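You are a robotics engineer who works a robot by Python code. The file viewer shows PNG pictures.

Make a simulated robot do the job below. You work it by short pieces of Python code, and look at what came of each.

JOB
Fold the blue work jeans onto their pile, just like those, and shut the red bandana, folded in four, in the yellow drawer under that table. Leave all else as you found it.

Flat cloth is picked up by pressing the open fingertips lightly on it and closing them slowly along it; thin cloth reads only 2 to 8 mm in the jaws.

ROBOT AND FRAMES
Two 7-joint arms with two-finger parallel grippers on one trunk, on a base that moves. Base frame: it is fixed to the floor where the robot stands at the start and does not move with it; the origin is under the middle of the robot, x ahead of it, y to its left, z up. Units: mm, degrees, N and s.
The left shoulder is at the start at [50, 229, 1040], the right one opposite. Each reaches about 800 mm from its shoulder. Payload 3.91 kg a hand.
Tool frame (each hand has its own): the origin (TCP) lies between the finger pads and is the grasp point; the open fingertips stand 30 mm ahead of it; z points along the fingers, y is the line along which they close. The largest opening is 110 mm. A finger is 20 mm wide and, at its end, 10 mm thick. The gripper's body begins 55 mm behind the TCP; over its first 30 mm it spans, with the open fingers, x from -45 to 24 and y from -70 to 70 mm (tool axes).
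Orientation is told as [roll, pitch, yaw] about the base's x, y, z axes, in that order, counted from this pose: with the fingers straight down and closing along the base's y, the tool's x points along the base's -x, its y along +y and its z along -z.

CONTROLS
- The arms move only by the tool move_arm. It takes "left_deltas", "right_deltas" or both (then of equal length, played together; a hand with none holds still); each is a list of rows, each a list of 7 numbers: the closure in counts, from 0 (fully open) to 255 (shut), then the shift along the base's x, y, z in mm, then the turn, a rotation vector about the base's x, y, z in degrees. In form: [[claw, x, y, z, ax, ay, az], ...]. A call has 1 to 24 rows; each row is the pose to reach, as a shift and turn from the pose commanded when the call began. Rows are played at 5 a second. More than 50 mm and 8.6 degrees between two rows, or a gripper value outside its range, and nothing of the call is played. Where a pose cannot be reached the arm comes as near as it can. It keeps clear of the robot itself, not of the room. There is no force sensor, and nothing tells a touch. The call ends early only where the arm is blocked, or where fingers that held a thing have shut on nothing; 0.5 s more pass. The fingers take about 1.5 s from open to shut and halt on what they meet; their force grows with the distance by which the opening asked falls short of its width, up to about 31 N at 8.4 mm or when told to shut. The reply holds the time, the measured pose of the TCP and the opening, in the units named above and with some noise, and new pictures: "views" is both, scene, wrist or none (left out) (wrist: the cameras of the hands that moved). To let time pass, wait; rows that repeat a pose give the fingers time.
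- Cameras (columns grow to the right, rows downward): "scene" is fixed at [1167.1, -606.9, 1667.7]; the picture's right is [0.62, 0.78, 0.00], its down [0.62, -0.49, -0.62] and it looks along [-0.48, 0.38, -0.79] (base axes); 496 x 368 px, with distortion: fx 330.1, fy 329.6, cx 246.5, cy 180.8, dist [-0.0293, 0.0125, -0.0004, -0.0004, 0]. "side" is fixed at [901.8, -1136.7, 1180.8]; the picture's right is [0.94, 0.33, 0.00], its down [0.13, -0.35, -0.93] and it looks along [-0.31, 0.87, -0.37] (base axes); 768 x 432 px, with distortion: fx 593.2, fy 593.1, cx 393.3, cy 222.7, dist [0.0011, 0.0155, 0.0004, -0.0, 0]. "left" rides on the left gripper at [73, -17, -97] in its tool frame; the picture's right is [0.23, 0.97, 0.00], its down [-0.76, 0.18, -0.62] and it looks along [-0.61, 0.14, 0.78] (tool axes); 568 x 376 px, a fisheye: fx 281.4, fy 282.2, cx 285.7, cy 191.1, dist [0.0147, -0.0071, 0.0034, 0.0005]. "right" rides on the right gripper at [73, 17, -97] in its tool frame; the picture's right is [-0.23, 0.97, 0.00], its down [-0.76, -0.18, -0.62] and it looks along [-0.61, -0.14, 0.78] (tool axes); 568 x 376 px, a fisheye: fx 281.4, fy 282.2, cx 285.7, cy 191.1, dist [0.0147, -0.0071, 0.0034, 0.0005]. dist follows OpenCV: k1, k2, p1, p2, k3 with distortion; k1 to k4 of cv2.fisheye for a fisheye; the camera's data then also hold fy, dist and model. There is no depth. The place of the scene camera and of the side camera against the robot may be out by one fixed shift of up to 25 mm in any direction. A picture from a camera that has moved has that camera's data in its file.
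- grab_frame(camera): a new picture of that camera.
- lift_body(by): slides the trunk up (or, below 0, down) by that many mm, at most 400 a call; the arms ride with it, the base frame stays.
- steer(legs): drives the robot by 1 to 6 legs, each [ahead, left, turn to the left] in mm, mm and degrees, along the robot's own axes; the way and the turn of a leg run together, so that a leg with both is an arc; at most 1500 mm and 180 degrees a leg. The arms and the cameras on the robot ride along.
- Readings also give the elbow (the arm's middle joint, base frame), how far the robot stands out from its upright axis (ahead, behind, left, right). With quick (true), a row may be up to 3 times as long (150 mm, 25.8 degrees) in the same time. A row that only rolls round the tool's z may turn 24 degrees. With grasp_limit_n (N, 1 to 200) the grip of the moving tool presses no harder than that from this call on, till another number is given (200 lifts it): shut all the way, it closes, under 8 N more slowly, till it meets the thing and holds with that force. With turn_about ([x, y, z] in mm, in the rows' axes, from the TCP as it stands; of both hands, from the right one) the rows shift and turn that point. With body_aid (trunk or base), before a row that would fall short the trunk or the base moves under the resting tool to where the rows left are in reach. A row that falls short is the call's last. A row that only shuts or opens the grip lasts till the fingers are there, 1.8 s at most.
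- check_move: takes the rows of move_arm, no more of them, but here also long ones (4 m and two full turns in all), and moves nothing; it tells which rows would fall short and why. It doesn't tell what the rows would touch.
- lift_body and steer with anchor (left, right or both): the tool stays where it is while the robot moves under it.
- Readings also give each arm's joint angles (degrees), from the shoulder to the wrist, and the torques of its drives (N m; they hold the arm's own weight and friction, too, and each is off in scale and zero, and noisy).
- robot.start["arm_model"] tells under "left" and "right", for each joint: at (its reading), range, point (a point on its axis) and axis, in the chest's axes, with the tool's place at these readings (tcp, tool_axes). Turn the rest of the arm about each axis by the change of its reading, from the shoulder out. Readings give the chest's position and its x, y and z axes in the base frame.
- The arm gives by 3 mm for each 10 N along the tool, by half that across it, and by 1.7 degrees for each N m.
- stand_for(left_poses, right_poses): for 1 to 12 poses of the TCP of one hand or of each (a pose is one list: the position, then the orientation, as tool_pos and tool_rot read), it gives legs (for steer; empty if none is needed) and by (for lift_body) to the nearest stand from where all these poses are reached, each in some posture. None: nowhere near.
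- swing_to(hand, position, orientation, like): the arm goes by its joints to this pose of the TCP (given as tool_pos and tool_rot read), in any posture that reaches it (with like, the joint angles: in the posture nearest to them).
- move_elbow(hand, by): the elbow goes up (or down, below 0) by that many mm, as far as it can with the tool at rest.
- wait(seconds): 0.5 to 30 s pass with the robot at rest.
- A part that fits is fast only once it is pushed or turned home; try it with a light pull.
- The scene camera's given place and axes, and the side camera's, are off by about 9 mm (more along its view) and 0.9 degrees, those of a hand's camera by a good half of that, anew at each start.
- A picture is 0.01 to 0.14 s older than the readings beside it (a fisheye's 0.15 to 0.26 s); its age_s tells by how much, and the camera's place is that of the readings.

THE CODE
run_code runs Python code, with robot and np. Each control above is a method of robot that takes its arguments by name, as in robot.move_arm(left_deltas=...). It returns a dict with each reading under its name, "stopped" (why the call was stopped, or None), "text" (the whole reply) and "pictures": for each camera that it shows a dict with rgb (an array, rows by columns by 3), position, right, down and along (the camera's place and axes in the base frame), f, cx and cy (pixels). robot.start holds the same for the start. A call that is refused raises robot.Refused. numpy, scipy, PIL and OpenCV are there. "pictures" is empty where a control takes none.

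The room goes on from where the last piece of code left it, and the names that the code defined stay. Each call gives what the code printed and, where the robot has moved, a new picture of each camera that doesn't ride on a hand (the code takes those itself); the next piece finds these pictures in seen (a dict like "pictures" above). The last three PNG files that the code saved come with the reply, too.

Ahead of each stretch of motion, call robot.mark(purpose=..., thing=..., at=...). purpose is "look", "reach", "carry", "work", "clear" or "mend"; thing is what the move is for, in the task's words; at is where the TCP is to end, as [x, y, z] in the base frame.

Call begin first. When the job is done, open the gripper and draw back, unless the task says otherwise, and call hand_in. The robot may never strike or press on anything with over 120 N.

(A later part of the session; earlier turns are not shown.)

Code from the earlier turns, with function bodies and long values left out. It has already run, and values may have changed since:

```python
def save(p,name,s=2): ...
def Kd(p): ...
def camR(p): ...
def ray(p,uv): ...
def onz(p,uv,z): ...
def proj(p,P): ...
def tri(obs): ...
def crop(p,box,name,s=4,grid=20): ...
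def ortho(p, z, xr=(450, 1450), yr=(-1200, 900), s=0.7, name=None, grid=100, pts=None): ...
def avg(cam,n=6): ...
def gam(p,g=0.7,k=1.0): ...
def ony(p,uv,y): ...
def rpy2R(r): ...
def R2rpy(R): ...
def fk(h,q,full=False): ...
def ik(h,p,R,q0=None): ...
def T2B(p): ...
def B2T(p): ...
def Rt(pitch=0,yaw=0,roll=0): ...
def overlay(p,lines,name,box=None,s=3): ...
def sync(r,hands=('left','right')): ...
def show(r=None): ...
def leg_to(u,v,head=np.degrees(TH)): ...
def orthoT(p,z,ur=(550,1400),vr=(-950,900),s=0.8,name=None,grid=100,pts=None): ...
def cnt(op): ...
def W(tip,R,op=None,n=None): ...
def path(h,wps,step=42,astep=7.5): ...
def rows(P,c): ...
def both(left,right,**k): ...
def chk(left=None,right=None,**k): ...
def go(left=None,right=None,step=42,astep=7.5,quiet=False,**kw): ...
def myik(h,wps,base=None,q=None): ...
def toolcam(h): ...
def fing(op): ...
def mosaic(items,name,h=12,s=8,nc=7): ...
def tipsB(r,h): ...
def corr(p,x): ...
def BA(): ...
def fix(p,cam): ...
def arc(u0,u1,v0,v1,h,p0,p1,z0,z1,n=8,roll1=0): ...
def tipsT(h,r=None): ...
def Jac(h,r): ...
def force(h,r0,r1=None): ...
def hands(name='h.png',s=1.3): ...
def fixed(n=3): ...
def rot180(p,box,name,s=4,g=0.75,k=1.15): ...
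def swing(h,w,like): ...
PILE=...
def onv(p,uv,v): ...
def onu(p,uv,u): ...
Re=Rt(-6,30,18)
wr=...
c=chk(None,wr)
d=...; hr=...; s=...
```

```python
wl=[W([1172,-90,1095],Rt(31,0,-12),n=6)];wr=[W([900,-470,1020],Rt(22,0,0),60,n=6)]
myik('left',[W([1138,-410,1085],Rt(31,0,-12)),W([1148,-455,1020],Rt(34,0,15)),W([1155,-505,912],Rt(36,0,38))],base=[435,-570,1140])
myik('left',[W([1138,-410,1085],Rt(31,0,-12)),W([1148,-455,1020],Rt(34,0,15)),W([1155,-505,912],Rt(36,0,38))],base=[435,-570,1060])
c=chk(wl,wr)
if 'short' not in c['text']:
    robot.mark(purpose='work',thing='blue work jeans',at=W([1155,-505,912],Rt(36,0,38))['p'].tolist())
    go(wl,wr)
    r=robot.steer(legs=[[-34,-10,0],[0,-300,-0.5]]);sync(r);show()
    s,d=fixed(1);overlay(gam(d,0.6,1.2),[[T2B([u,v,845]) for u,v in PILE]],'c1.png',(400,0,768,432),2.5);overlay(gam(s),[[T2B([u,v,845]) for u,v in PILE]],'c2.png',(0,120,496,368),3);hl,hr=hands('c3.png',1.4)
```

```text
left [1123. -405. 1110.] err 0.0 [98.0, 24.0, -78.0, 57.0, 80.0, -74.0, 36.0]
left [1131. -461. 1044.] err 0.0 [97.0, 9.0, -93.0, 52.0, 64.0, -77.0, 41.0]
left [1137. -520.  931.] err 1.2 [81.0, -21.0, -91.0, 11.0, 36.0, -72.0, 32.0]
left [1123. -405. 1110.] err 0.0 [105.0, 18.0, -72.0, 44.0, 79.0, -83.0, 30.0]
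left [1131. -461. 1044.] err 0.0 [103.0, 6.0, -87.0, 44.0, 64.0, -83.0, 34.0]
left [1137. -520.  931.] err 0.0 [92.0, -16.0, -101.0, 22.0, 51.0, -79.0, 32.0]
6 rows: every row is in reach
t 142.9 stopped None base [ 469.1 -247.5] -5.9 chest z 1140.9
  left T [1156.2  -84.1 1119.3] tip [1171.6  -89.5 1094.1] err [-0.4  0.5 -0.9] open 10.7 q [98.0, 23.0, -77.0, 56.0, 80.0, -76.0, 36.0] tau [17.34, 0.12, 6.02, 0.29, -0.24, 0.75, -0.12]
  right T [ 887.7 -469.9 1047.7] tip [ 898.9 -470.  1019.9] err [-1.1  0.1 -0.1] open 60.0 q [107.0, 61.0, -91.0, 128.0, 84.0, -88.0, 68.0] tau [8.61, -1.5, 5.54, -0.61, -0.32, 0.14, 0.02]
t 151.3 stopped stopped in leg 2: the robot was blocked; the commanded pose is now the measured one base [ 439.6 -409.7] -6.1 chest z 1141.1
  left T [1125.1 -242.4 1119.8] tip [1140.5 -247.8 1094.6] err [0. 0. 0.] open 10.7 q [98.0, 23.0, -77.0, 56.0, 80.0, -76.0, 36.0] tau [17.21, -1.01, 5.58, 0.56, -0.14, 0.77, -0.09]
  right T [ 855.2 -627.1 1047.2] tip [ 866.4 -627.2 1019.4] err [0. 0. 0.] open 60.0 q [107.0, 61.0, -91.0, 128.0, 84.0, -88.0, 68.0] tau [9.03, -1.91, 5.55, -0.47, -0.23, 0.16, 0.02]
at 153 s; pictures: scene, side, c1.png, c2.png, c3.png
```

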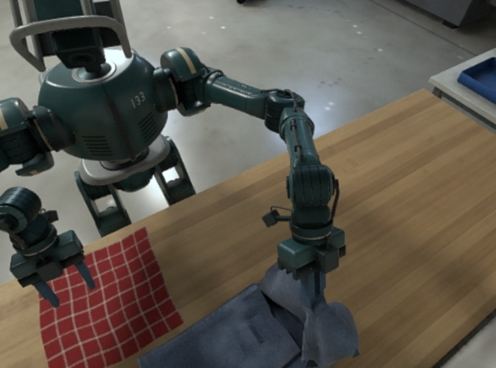

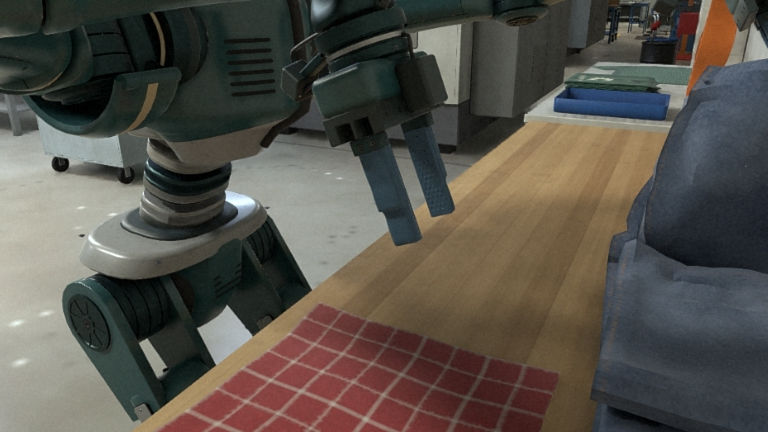

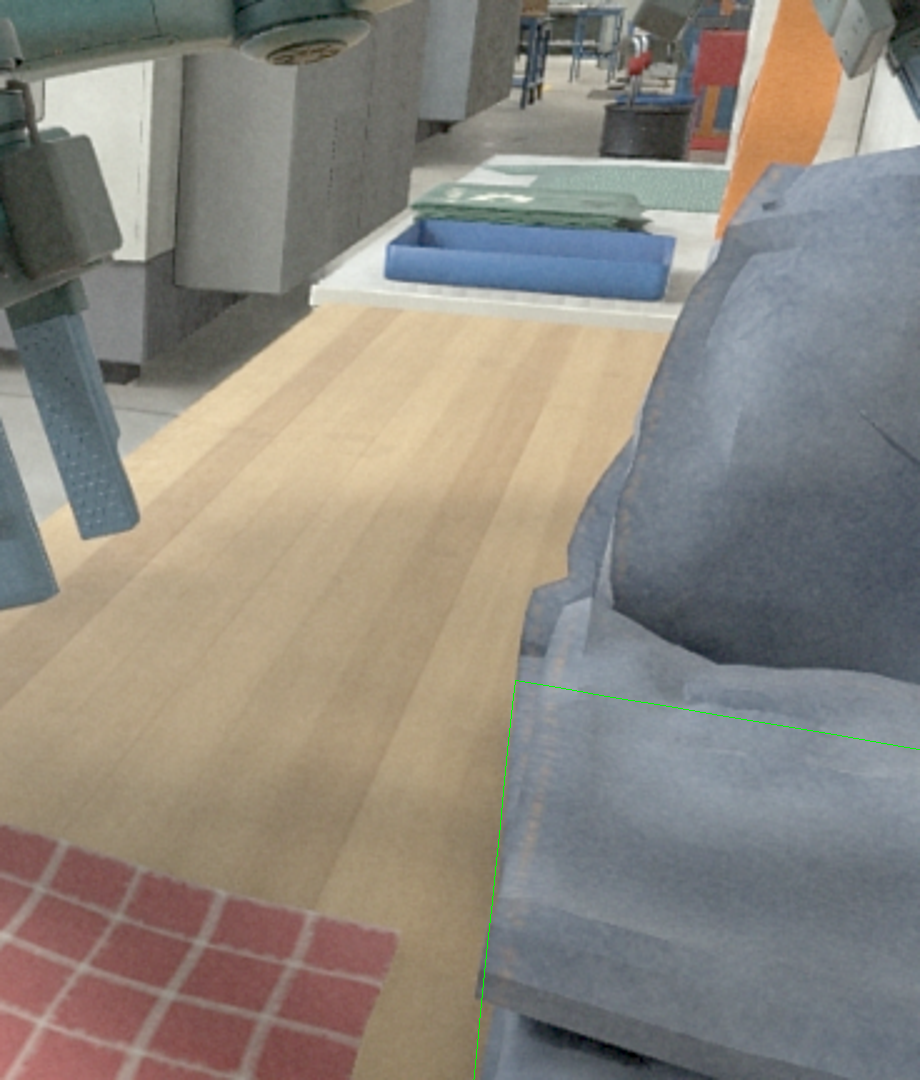

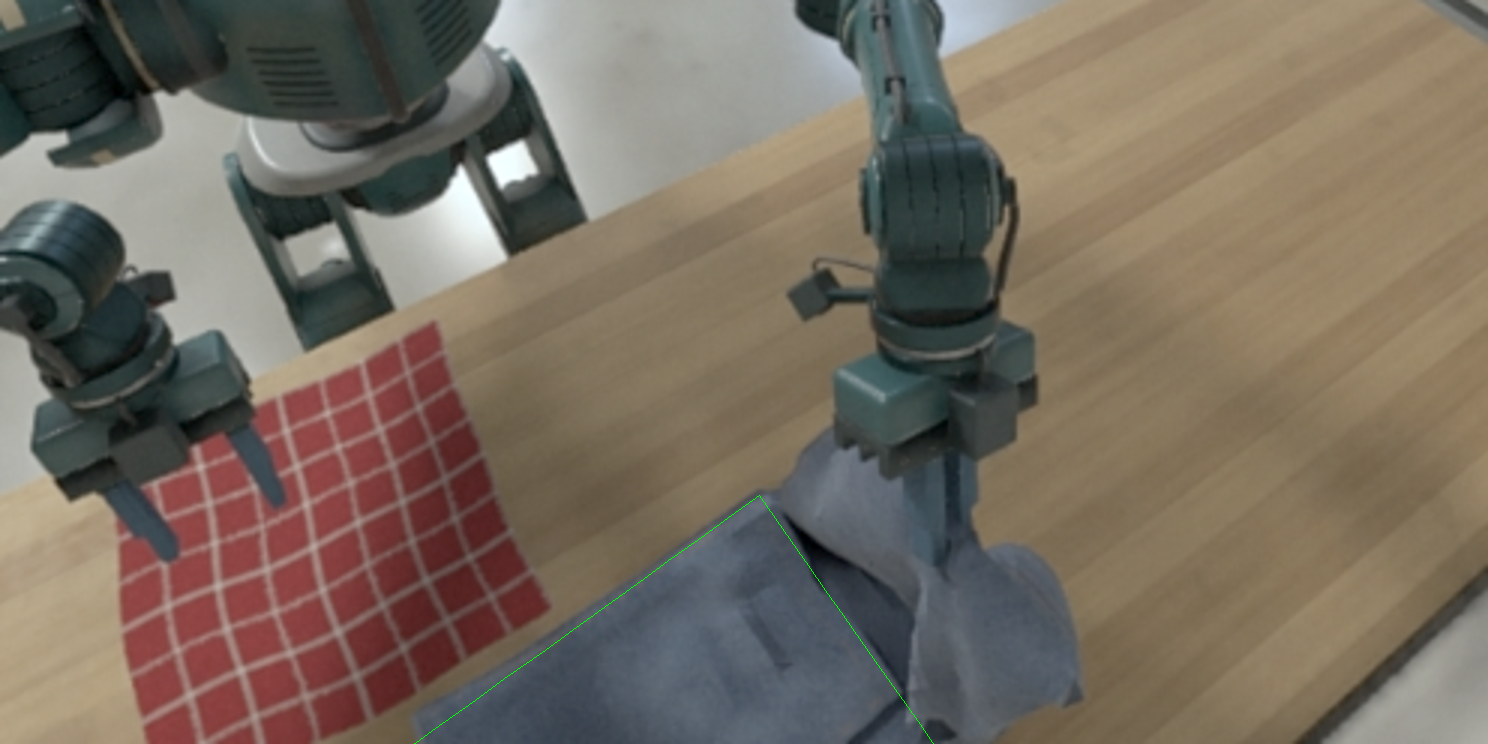

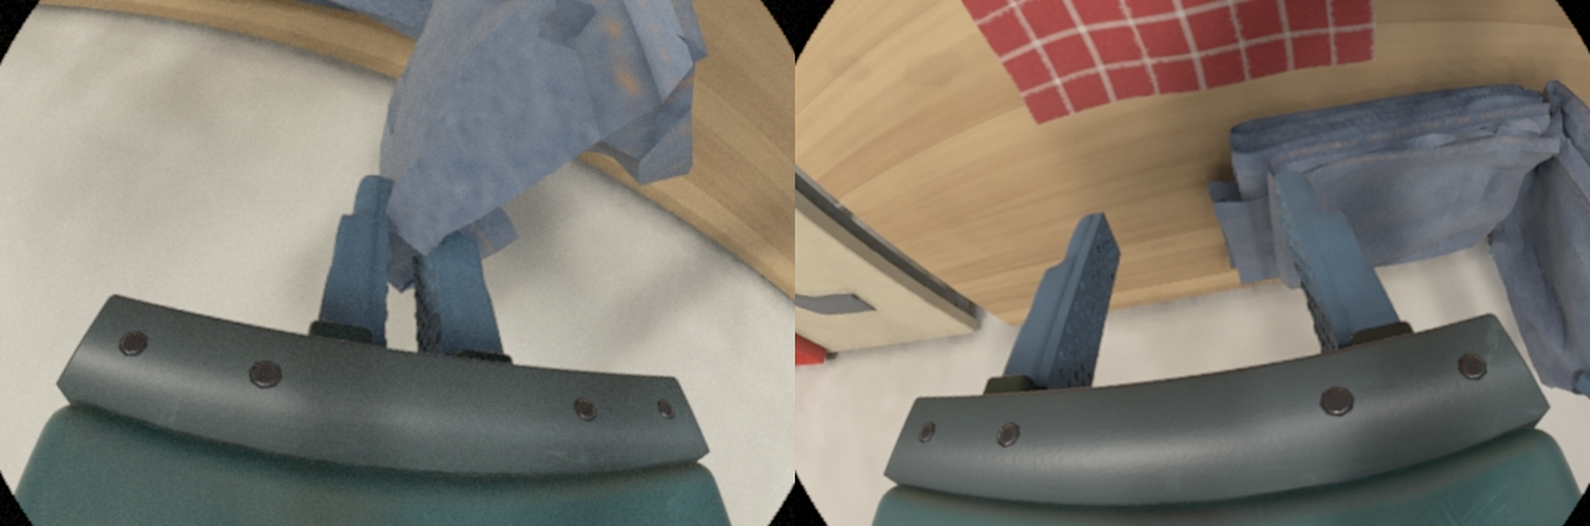

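```python
wl=[W([1146,-330,1108],Rt(37,0,-6),n=3),W([1150,-405,1075],Rt(44,0,-2),n=3),W([1154,-462,1000],Rt(48,0,2),n=3),W([1156,-503,918],Rt(50,0,6),n=4)]
myik('left',wl)
c=chk(wl)
if 'short' not in c['text']:
    go(wl)
    s,d=fixed(1);overlay(gam(d,0.6,1.2),[[T2B([u,v,845]) for u,v in PILE]],'c1.png',(500,100,768,432),3);overlay(gam(s),[[T2B([u,v,845]) for u,v in PILE]],'c2.png',(0,120,496,368),3);hl,hr=hands('c3.png',1.4)
```

```text
left [1128. -327. 1132.] err 0.0 [103.0, -16.0, -79.0, 19.0, 77.0, -68.0, 26.0]
left [1129. -404. 1097.] err 7.0 [100.0, -21.0, -90.0, 27.0, 71.0, -60.0, 42.0]
left [1132. -463. 1020.] err 33.9 [90.0, -21.0, -90.0, 38.0, 50.0, -57.0, 56.0]
left [1133. -505.  937.] err 67.6 [79.0, -21.0, -90.0, 42.0, 33.0, -55.0, 63.0]
13 rows: left hand would fall short: row 13 (row 13: joint 2 at its end (1 is at the shoulder); short by 8.0 mm and 0.0 degrees; the last pose is in reach with the trunk moved by -50.0 mm; with body_aid the robot looks for a place from which the rows are in reach)
at 154 s; pictures: scene, side
```

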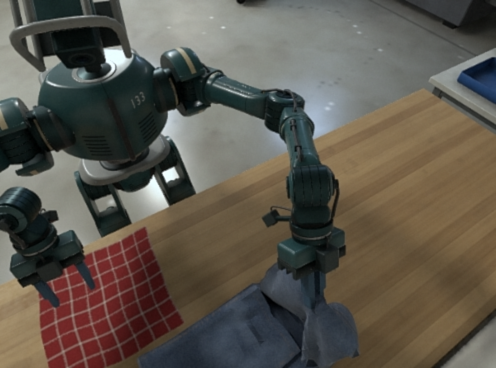

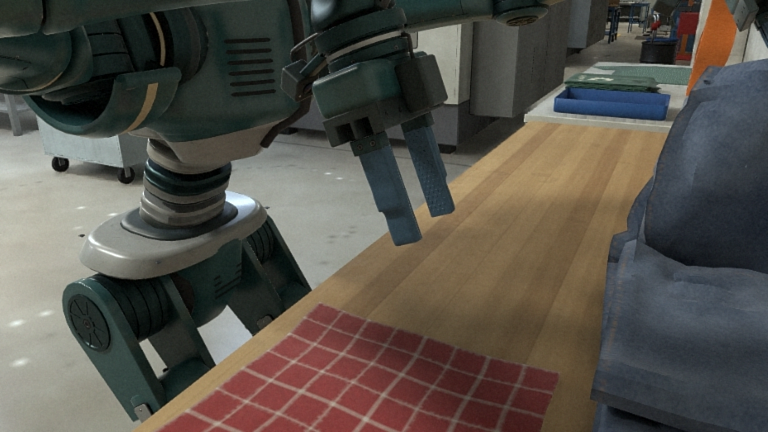

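```python
for pe,ro in ((46,0),(45,-6),(44,-12)):
    wl=[W([1146,-330,1108],Rt(35,0,-8),n=3),W([1150,-405,1075],Rt(40,0,-4),n=3),W([1154,-462,1000],Rt(43,0,ro),n=3),W([1156,-503,918],Rt(pe,0,ro),n=4)]
    c=chk(wl)
    if 'short' not in c['text']: break
if 'short' not in c['text']:
    print(pe,ro);go(wl)
    s,d=fixed(1);overlay(gam(d,0.6,1.2),[[T2B([u,v,845]) for u,v in PILE]],'c1.png',(500,100,768,432),3);overlay(gam(s),[[T2B([u,v,845]) for u,v in PILE]],'c2.png',(0,120,496,368),3);hl,hr=hands('c3.png',1.4)
```

```text
13 rows: every row is in reach
46 0
t 156.8 stopped None base [ 439.6 -409.4] -6.1 chest z 1141.2
  left T [1133.7 -501.7  938.8] tip [1155.4 -501.7  918.1] err [-0.7  1.3 -0. ] open 10.6 q [82.0, -23.0, -93.0, 20.0, 49.0, -53.0, 58.0] tau [14.6, -2.62, 1.78, 0.78, -0.42, 0.25, -0.06]
  right T [ 855.1 -626.7 1047.3] tip [ 866.3 -626.8 1019.5] err [-0.1  0.4  0.1] open 60.0 q [107.0, 61.0, -91.0, 128.0, 84.0, -88.0, 68.0] tau [9.43, -1.59, 5.37, -0.53, -0.23, 0.16, 0.0]
at 157 s; pictures: scene, side, c1.png, c2.png, c3.png
```

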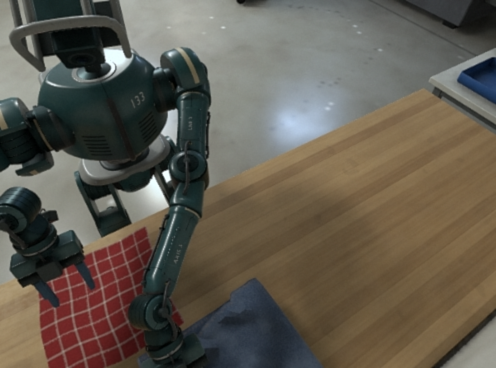

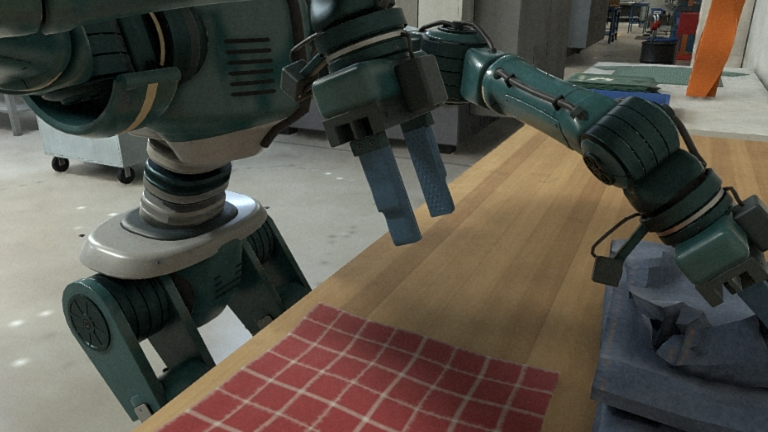

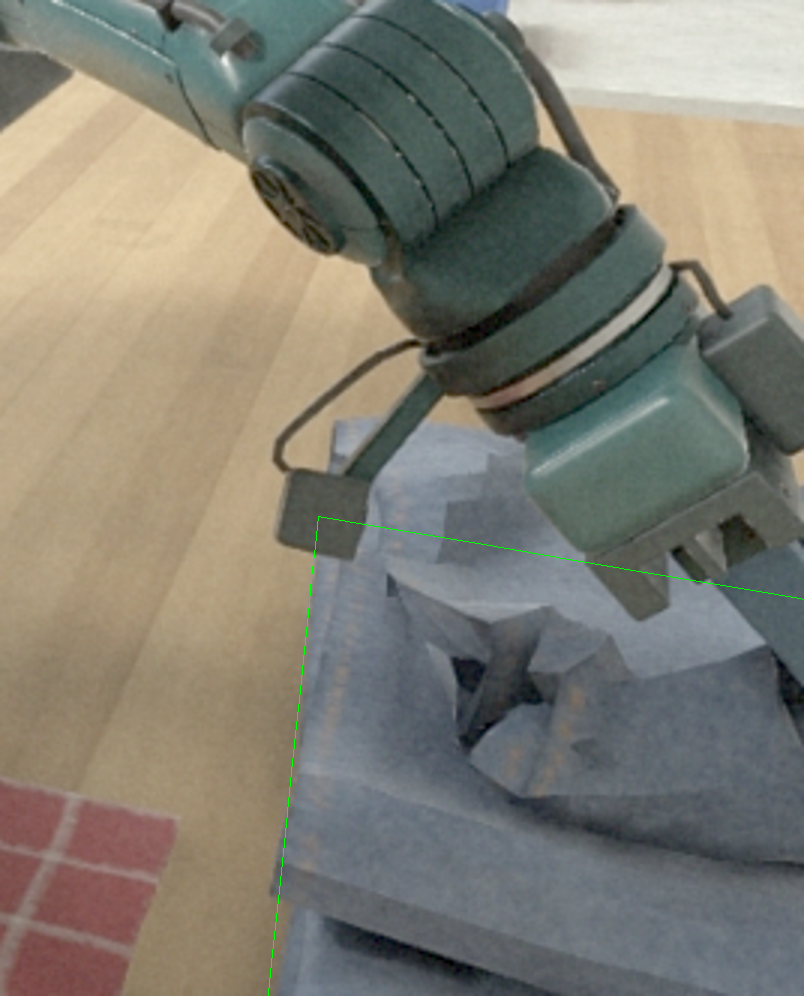

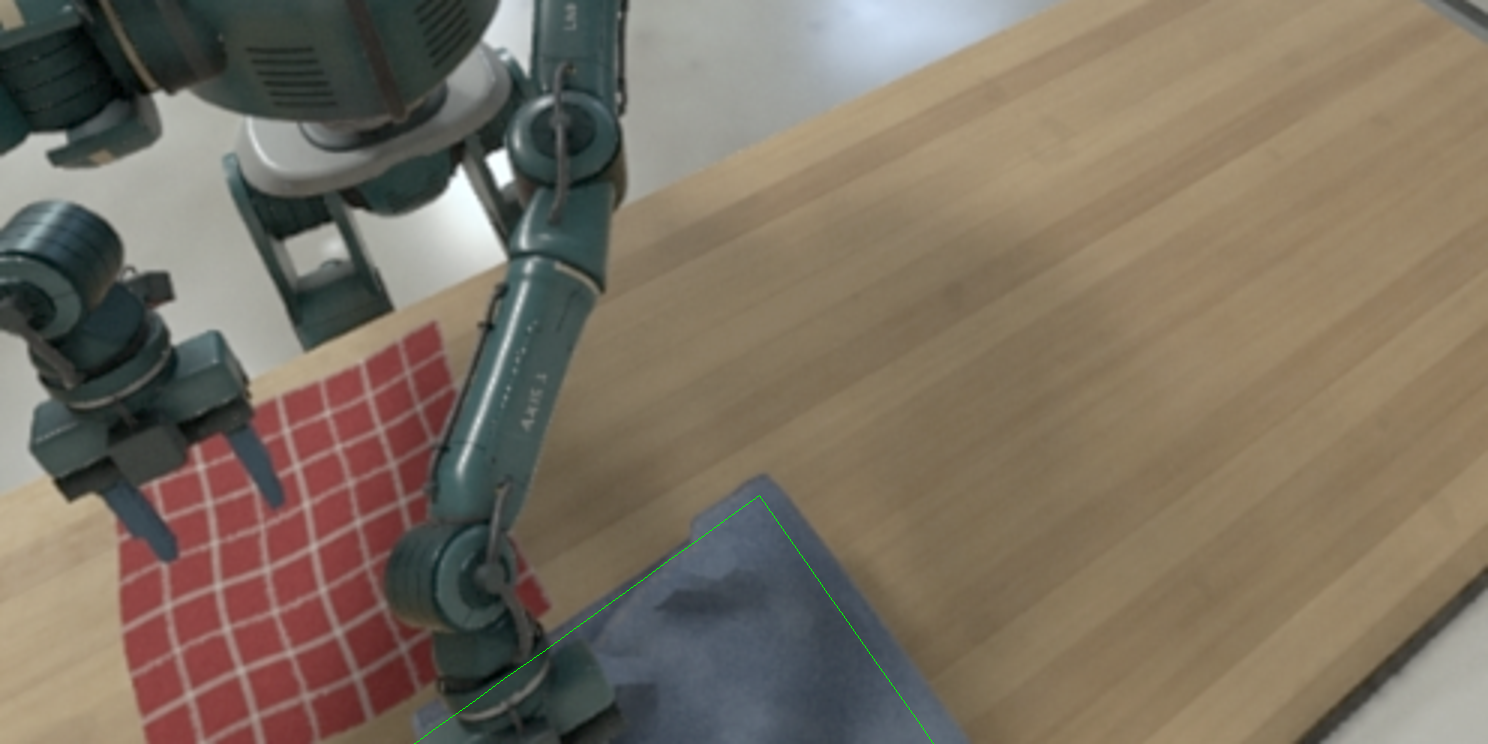

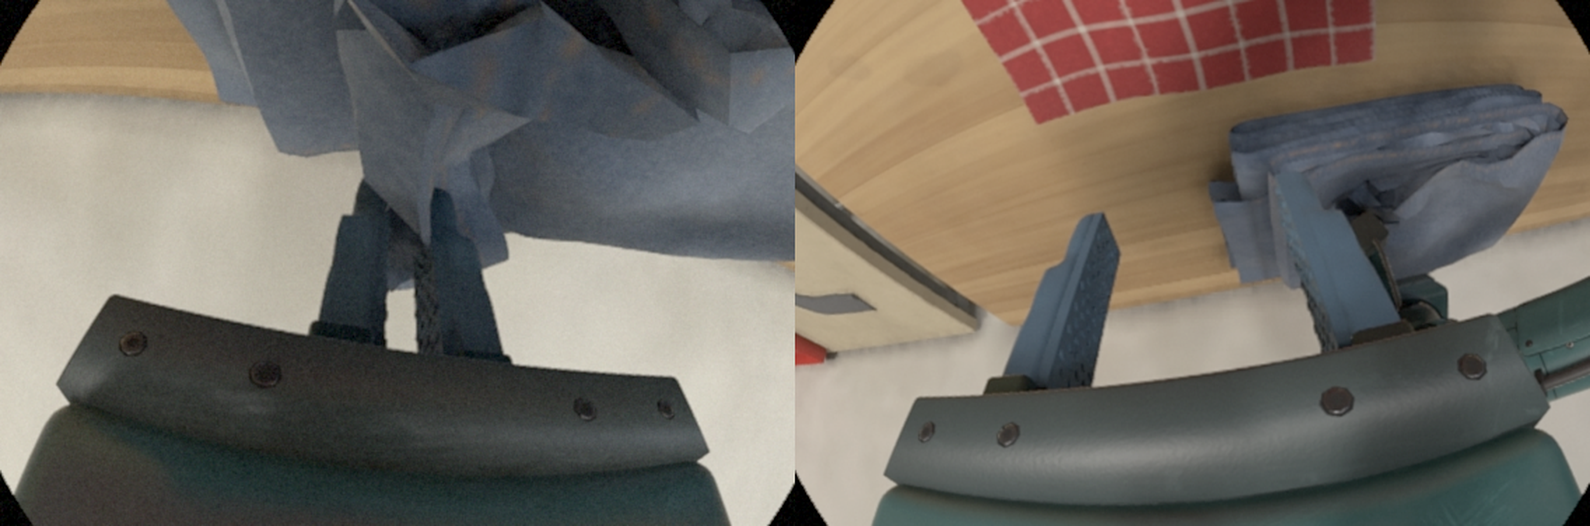

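```python
go([W([1156,-502,912],Rt(46),n=1),W([1156,-500,914],Rt(46),55,n=4)])
robot.mark(purpose='clear',thing='blue work jeans',at=W([1075,-400,1040],Rt(22))['p'].tolist())
go([W([1135,-485,965],Rt(42),70,n=2),W([1075,-400,1040],Rt(22),100,n=4)])
s,d=fixed(2);overlay(gam(d,0.6,1.2),[[T2B([u,v,845]) for u,v in PILE]],'c1.png',(560,200,768,432),4);hl=fix(avg('left',3),'left');hr=fix(avg('right',3),'right');rot180(hl,(0,0,568,300),'c2.png',2.5)
orthoT(gam(hl),895,ur=(930,1330),vr=(-720,-200),s=2.2,grid=50,name='c3.png',pts=PILE)
```

```text
t 158.5 stopped None base [ 439.6 -409.4] -6.1 chest z 1141.2
  left T [1133.9 -499.4  935.1] tip [1155.6 -499.4  914.3] err [-0.5  0.6  0.3] open 54.9 q [82.0, -23.0, -92.0, 19.0, 49.0, -53.0, 58.0] tau [14.87, -1.73, 1.49, 0.03, -0.46, 0.3, -0.11]
  right T [ 855.  -626.6 1047.4] tip [ 866.2 -626.8 1019.6] err [-0.3  0.5  0.2] open 60.0 q [107.0, 61.0, -91.0, 128.0, 84.0, -88.0, 68.0] tau [9.48, -2.29, 5.27, -0.77, -0.26, 0.13, 0.02]
t 160.3 stopped None base [ 439.7 -409.3] -6.1 chest z 1141.2
  left T [1063.6 -399.6 1068.1] tip [1074.9 -399.6 1040.3] err [-0.2  0.4  0.3] open 100.3 q [95.0, 2.0, -77.0, 54.0, 69.0, -90.0, 50.0] tau [15.56, -0.62, 4.4, 0.05, -0.28, 0.12, -0.1]
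  right T [ 855.1 -626.7 1047.3] tip [ 866.3 -626.8 1019.5] err [-0.1  0.4  0.1] open 60.0 q [107.0, 61.0, -91.0, 128.0, 84.0, -88.0, 68.0] tau [9.69, -2.7, 5.53, -0.48, -0.27, 0.12, -0.01]
at 160 s; pictures: scene, side, c1.png, c2.png, c3.png
```

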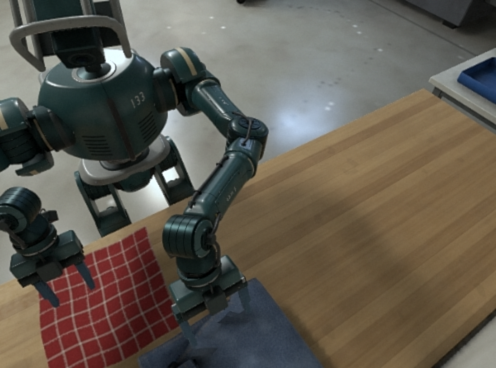

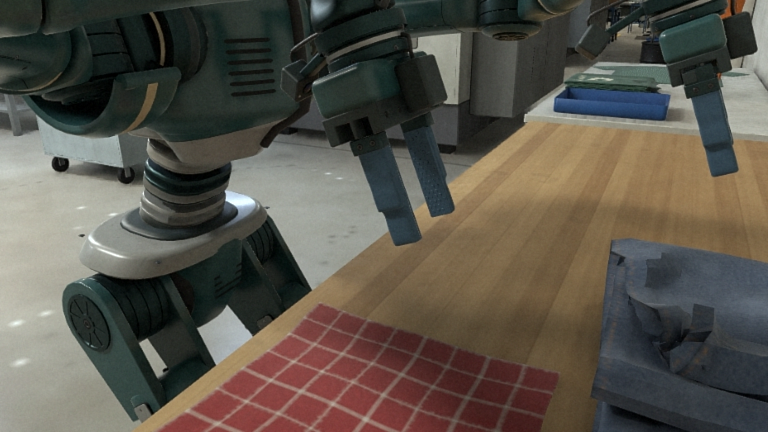

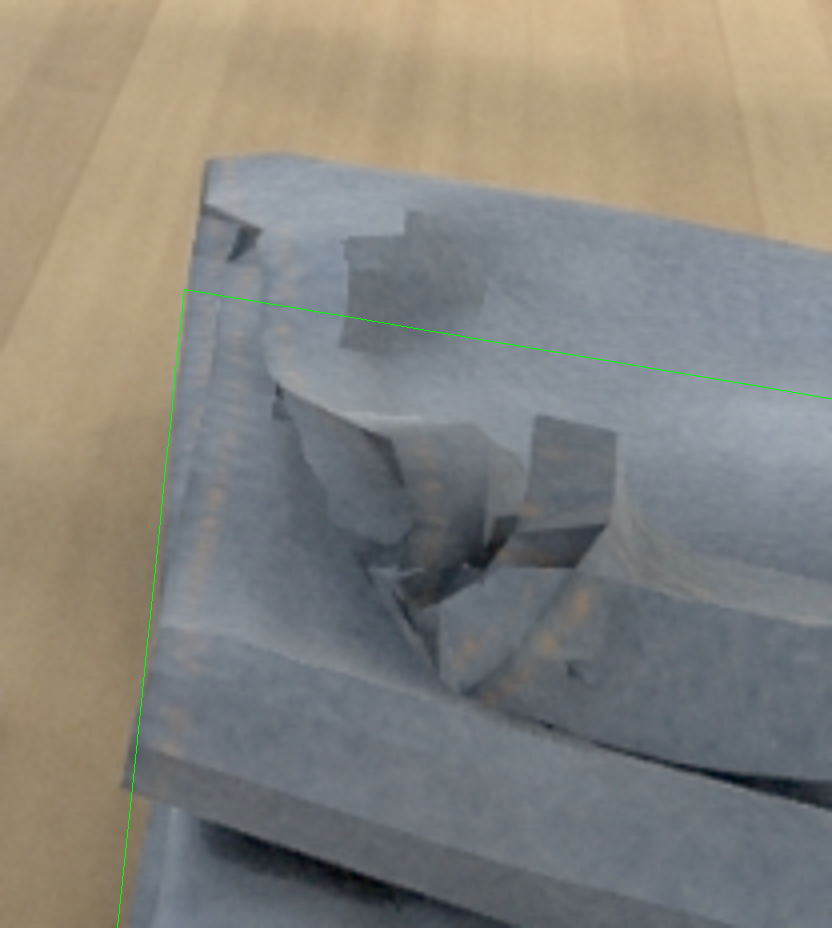

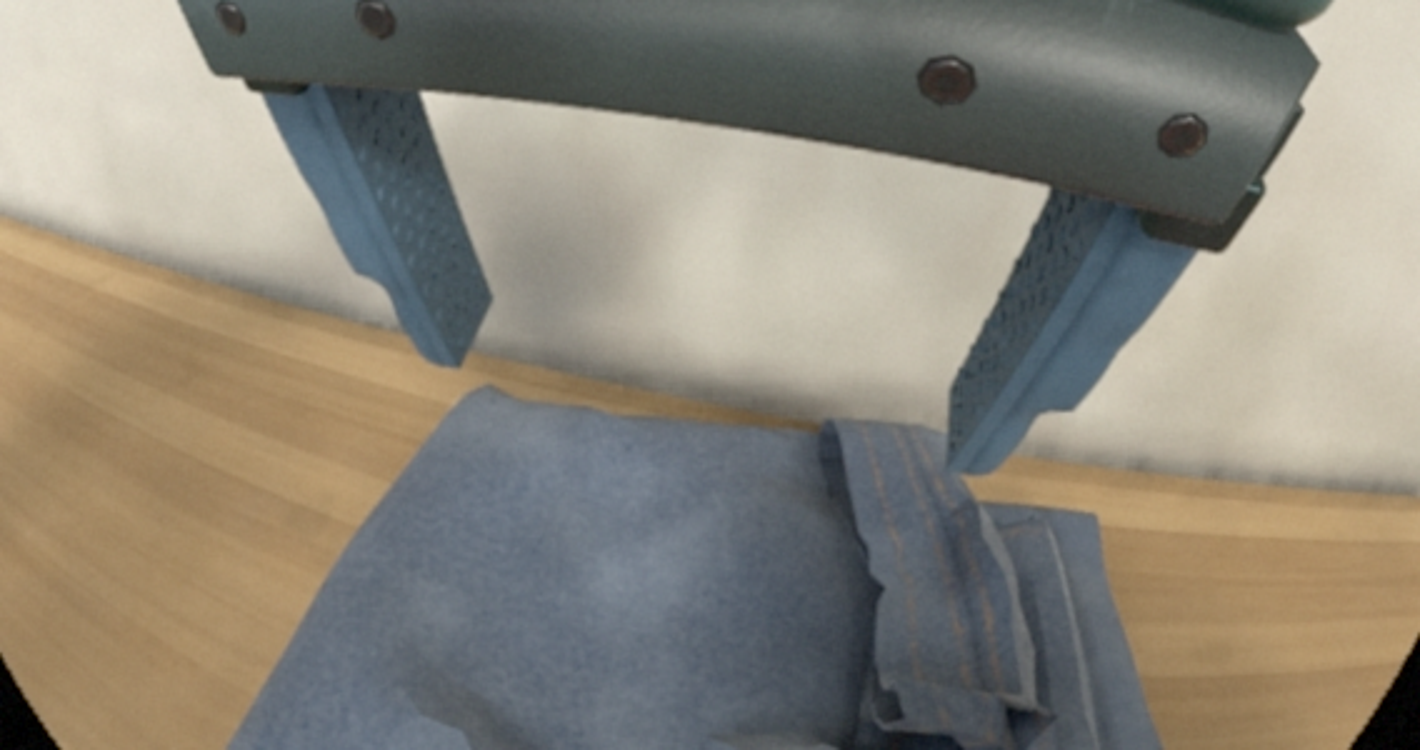

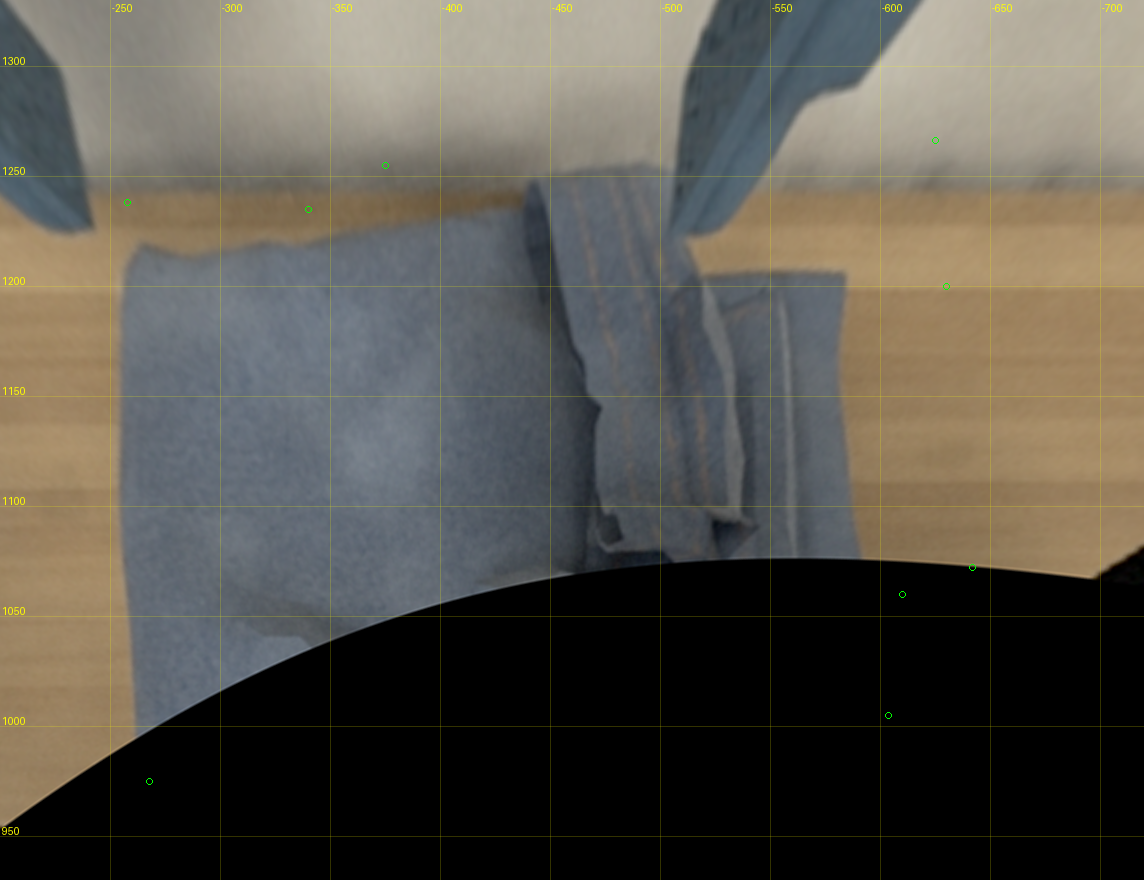

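```python
for n,o in [('band corner a',[(hl,(216,14)),(d,(694,304))]),('band corner b',[(hl,(214,25)),(d,(714,308))]),('fold near',[(hl,(147,13)),(d,(675,372))])]:
    X,e=tri(o);print(n,B2T(X).round(),e)
crop(gam(hr,0.6,1.2),(300,40,568,230),'c1.png',5)
crop(gam(s,0.6,1.2),(120,270,340,368),'c2.png',6)
X,e=tri([(s,(252,278)),(d,(612,240))]);print('left fold near corner',B2T(X).round(),e)
```

```text
band corner a [1071. -467.  921.] [0.9, 0.9]
band corner b [1085. -469.  920.] [1.7, 1.7]
fold near [1074. -541.  897.] [14.1, 14.1]
left fold near corner [ 976. -272.  893.] [1.3, 1.3]
at 160 s; pictures: c1.png, c2.png
```

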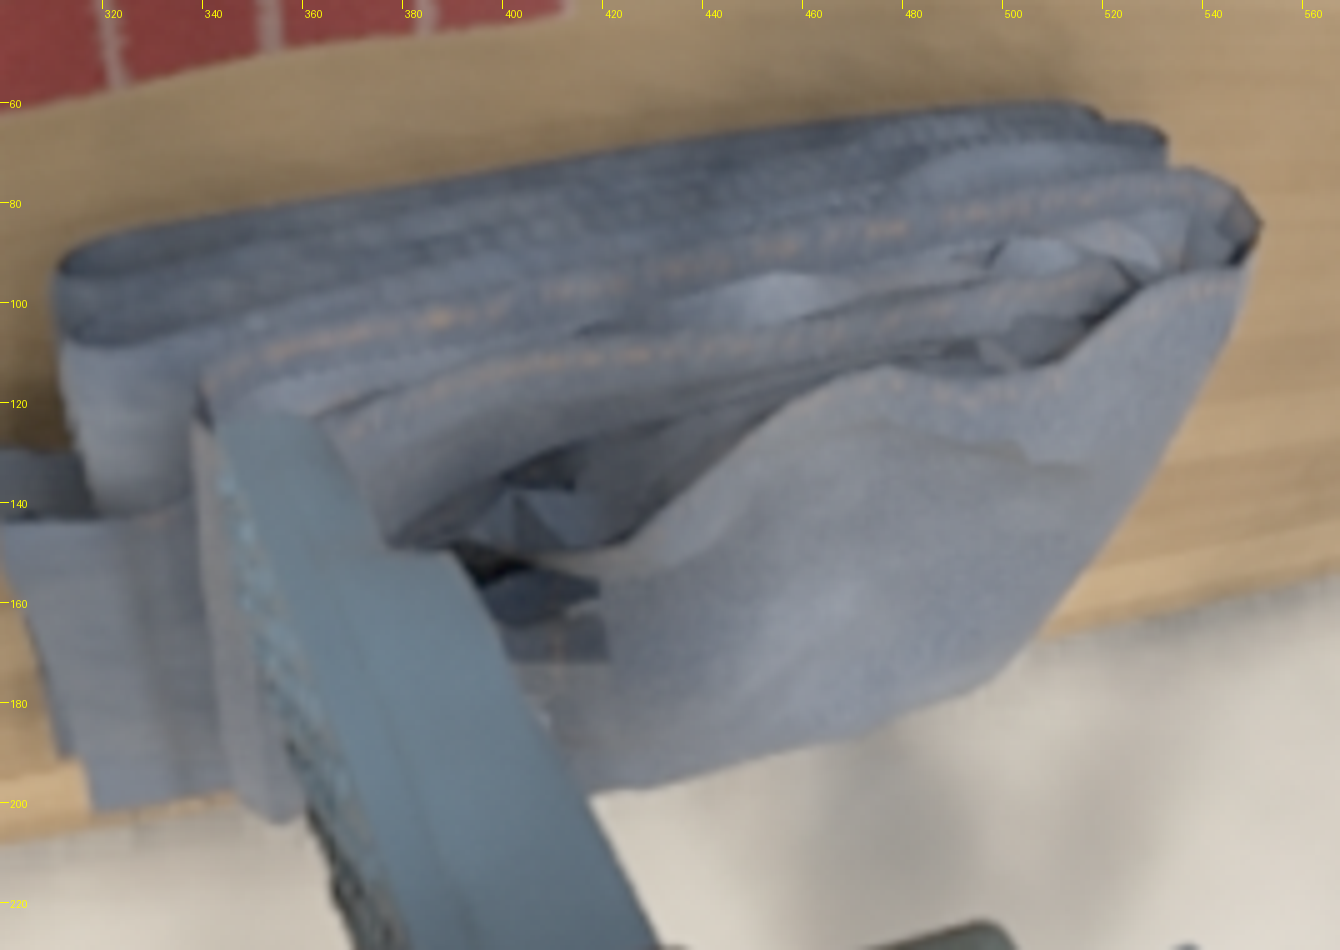

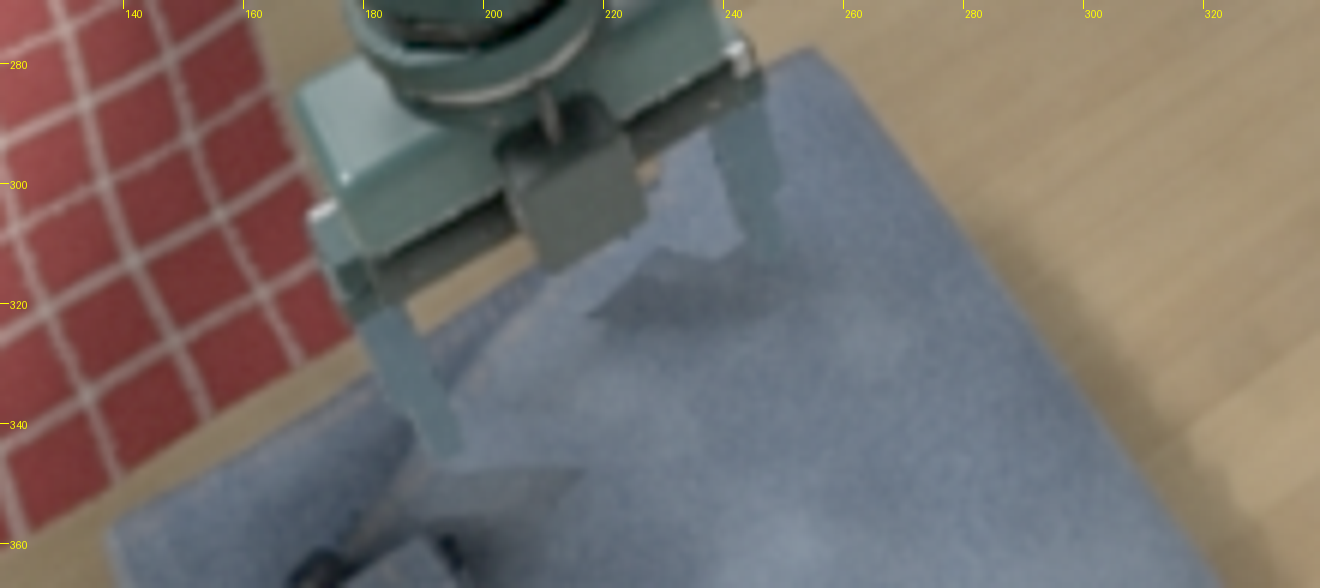

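```python
Re=Rt(38,0,-10)
wl=[W([880,-230,1020],Rt(15),60,n=7)]
wr=[W([1020,-520,1010],Rt(30,0,-4),30,n=6),W([1135,-432,950],Re,4,n=4),W([1152,-432,899],Re,4,n=2),W([1152,-500,898],Re,n=3),W([1152,-545,904],Re,n=2),W([1152,-590,905],Rt(36,0,-5),n=2)]
wr2=[W([1140,-600,950],Rt(33),20,n=2),W([1040,-520,1030],Rt(20),80,n=4)]
c=chk(wl,wr+wr2)
if 'short' not in c['text']:
    robot.mark(purpose='work',thing='blue work jeans',at=wr[-1]['p'].tolist())
    go(wl,wr+wr2)
    s,d=fixed(2);overlay(gam(d,0.6,1.2),[[T2B([u,v,845]) for u,v in PILE]],'c1.png',(560,200,768,432),4);hl=fix(avg('left',3),'left');hr=fix(avg('right',3),'right');rot180(hr,(0,0,568,300),'c2.png',2.5)
    orthoT(gam(hr),890,ur=(930,1330),vr=(-720,-200),s=2.2,grid=50,name='c3.png',pts=PILE)
```

```text
25 rows: every row is in reach
t 166.4 stopped None base [ 439.7 -409.3] -6.1 chest z 1141.0
  left T [ 871.6 -229.8 1049. ] tip [ 879.4 -229.9 1020. ] err [-0.6  0.2  0. ] open 59.7 q [88.0, 46.0, -69.0, 118.0, 83.0, -102.0, 68.0] tau [10.45, -0.25, 5.42, -0.62, -0.22, 0.02, -0.12]
  right T [1029.  -520.  1058.6] tip [1039.4 -520.1 1030.5] err [-0.8 -0.   0.4] open 80.0 q [103.0, 26.0, -93.0, 79.0, 85.0, -83.0, 54.0] tau [15.08, -1.2, 6.41, -0.59, -0.11, 0.22, 0.0]
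at 167 s; pictures: scene, side, c1.png, c2.png, c3.png
```

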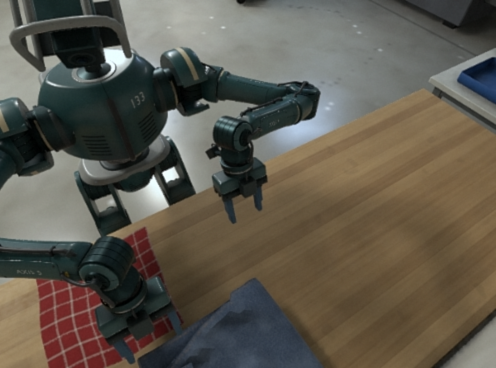

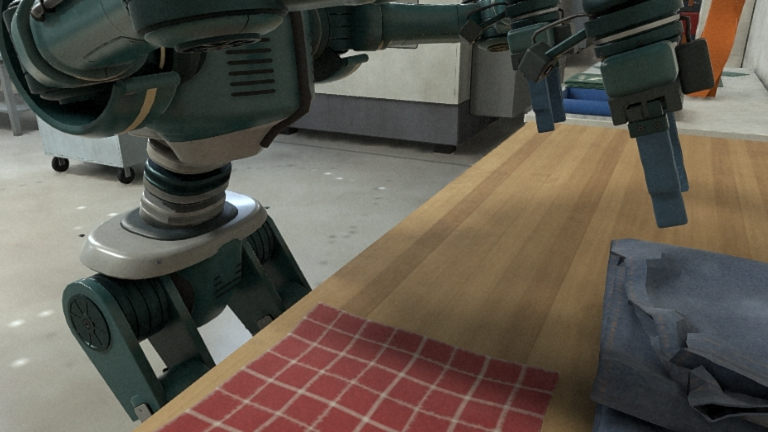

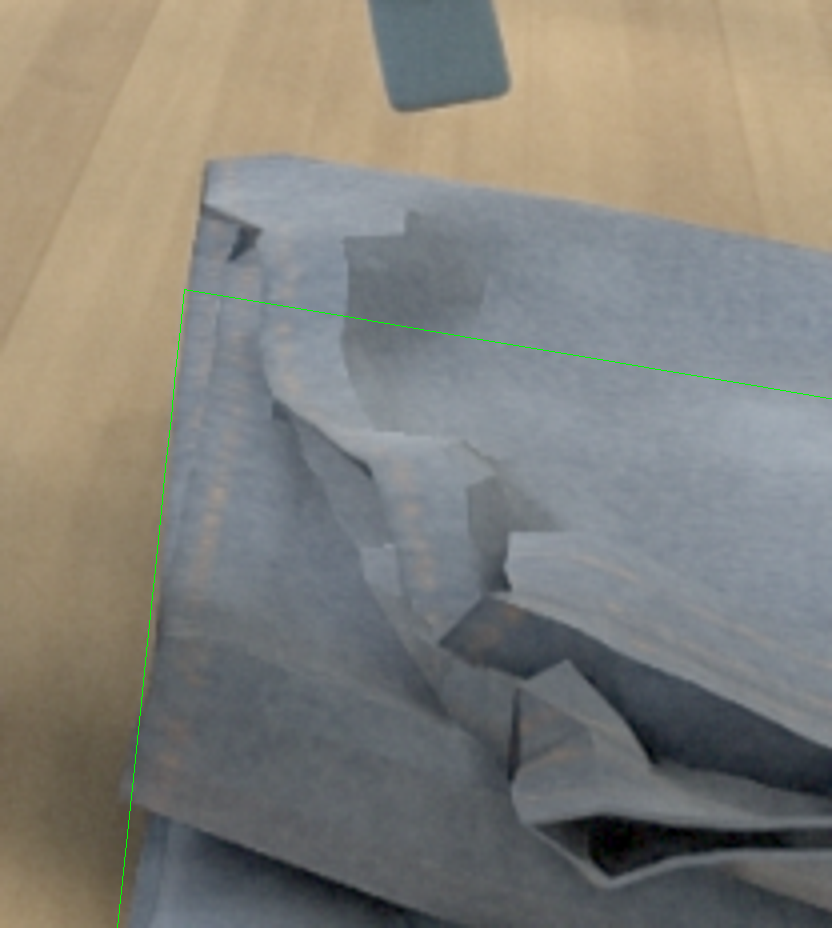

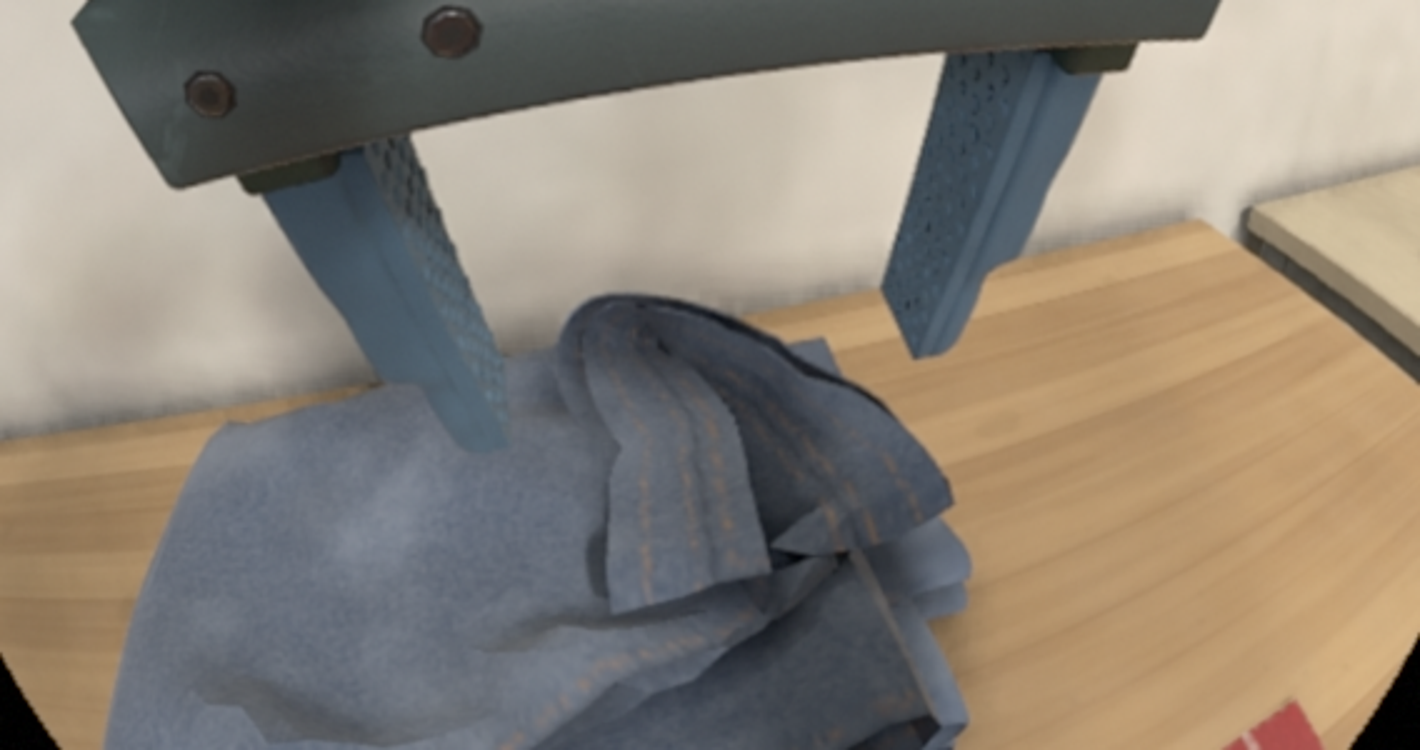

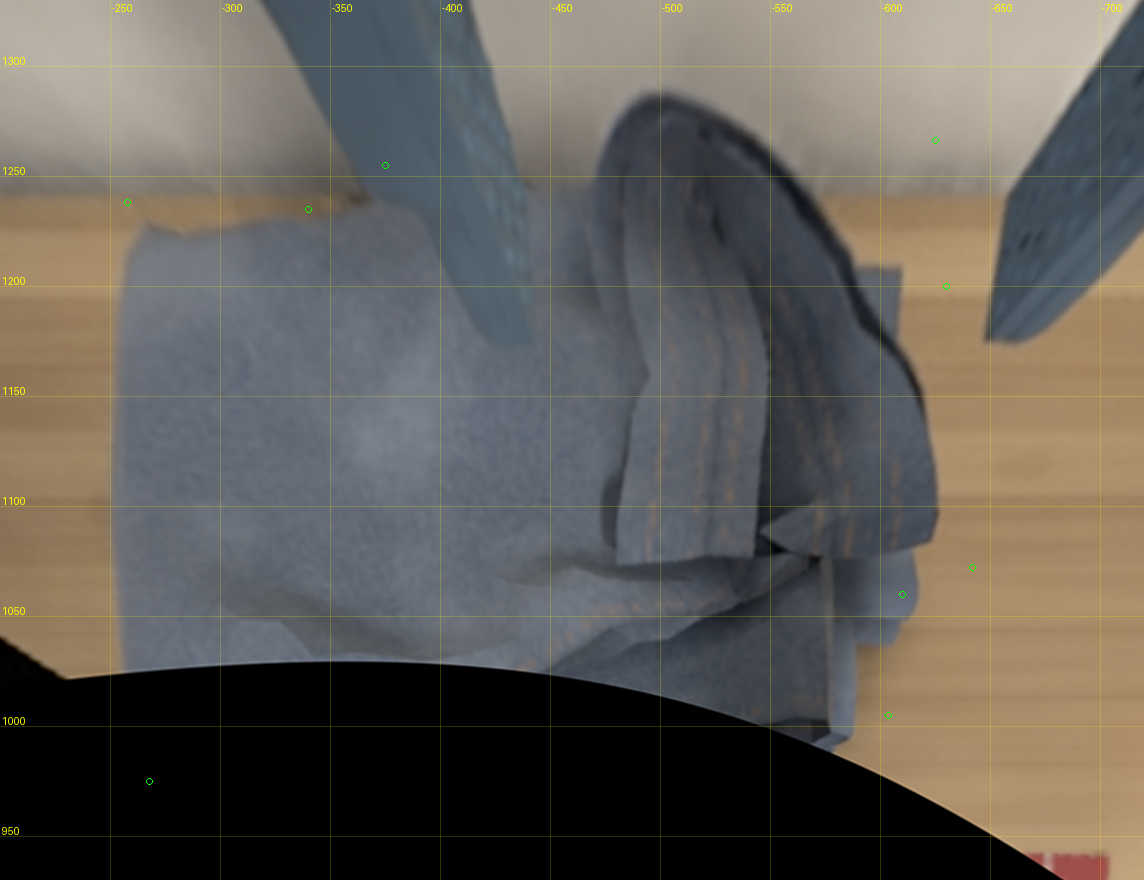

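```python
for n,o in [('cuff near corner',[(hr,(322,54)),(d,(687.5,333))]),('cuff fold corner',[(hr,(259,70)),(d,(684,349))]),('lower corner',[(hr,(185,98)),(d,(712,421))])]:
    X,e=tri(o);print(n,B2T(X).round(),e)
ls=[]
for uv,c in (((320,181),(255,0,0)),((319,120),(0,255,0)),((342,160),(0,255,255))):
    ls.append(([onz(hr,uv,z) for z in (880,900,920,940)],c))
    for z in (880,900,920,940): ls.append(([onz(hr,uv,z)],c))
    print(uv,[B2T(onz(hr,uv,z)).round().tolist() for z in (880,900,920,940)])
overlay(gam(hl,0.65,1.2),ls,'c1.png',(0,60,260,260),5)
```

```text
cuff near corner [1069. -481.  897.] [0.2, 0.2]
cuff fold corner [1064. -538.  911.] [1.1, 1.1]
lower corner [1082. -618.  902.] [5.1, 5.1]
(320, 181) [[1299.0, -509.0, 880.0], [1269.0, -508.0, 900.0], [1238.0, -508.0, 920.0], [1207.0, -507.0, 940.0]]
(319, 120) [[1169.0, -495.0, 880.0], [1149.0, -495.0, 900.0], [1129.0, -496.0, 920.0], [1110.0, -497.0, 940.0]]
(342, 160) [[1256.0, -472.0, 880.0], [1229.0, -474.0, 900.0], [1202.0, -477.0, 920.0], [1175.0, -479.0, 940.0]]
at 167 s; pictures: c1.png
```

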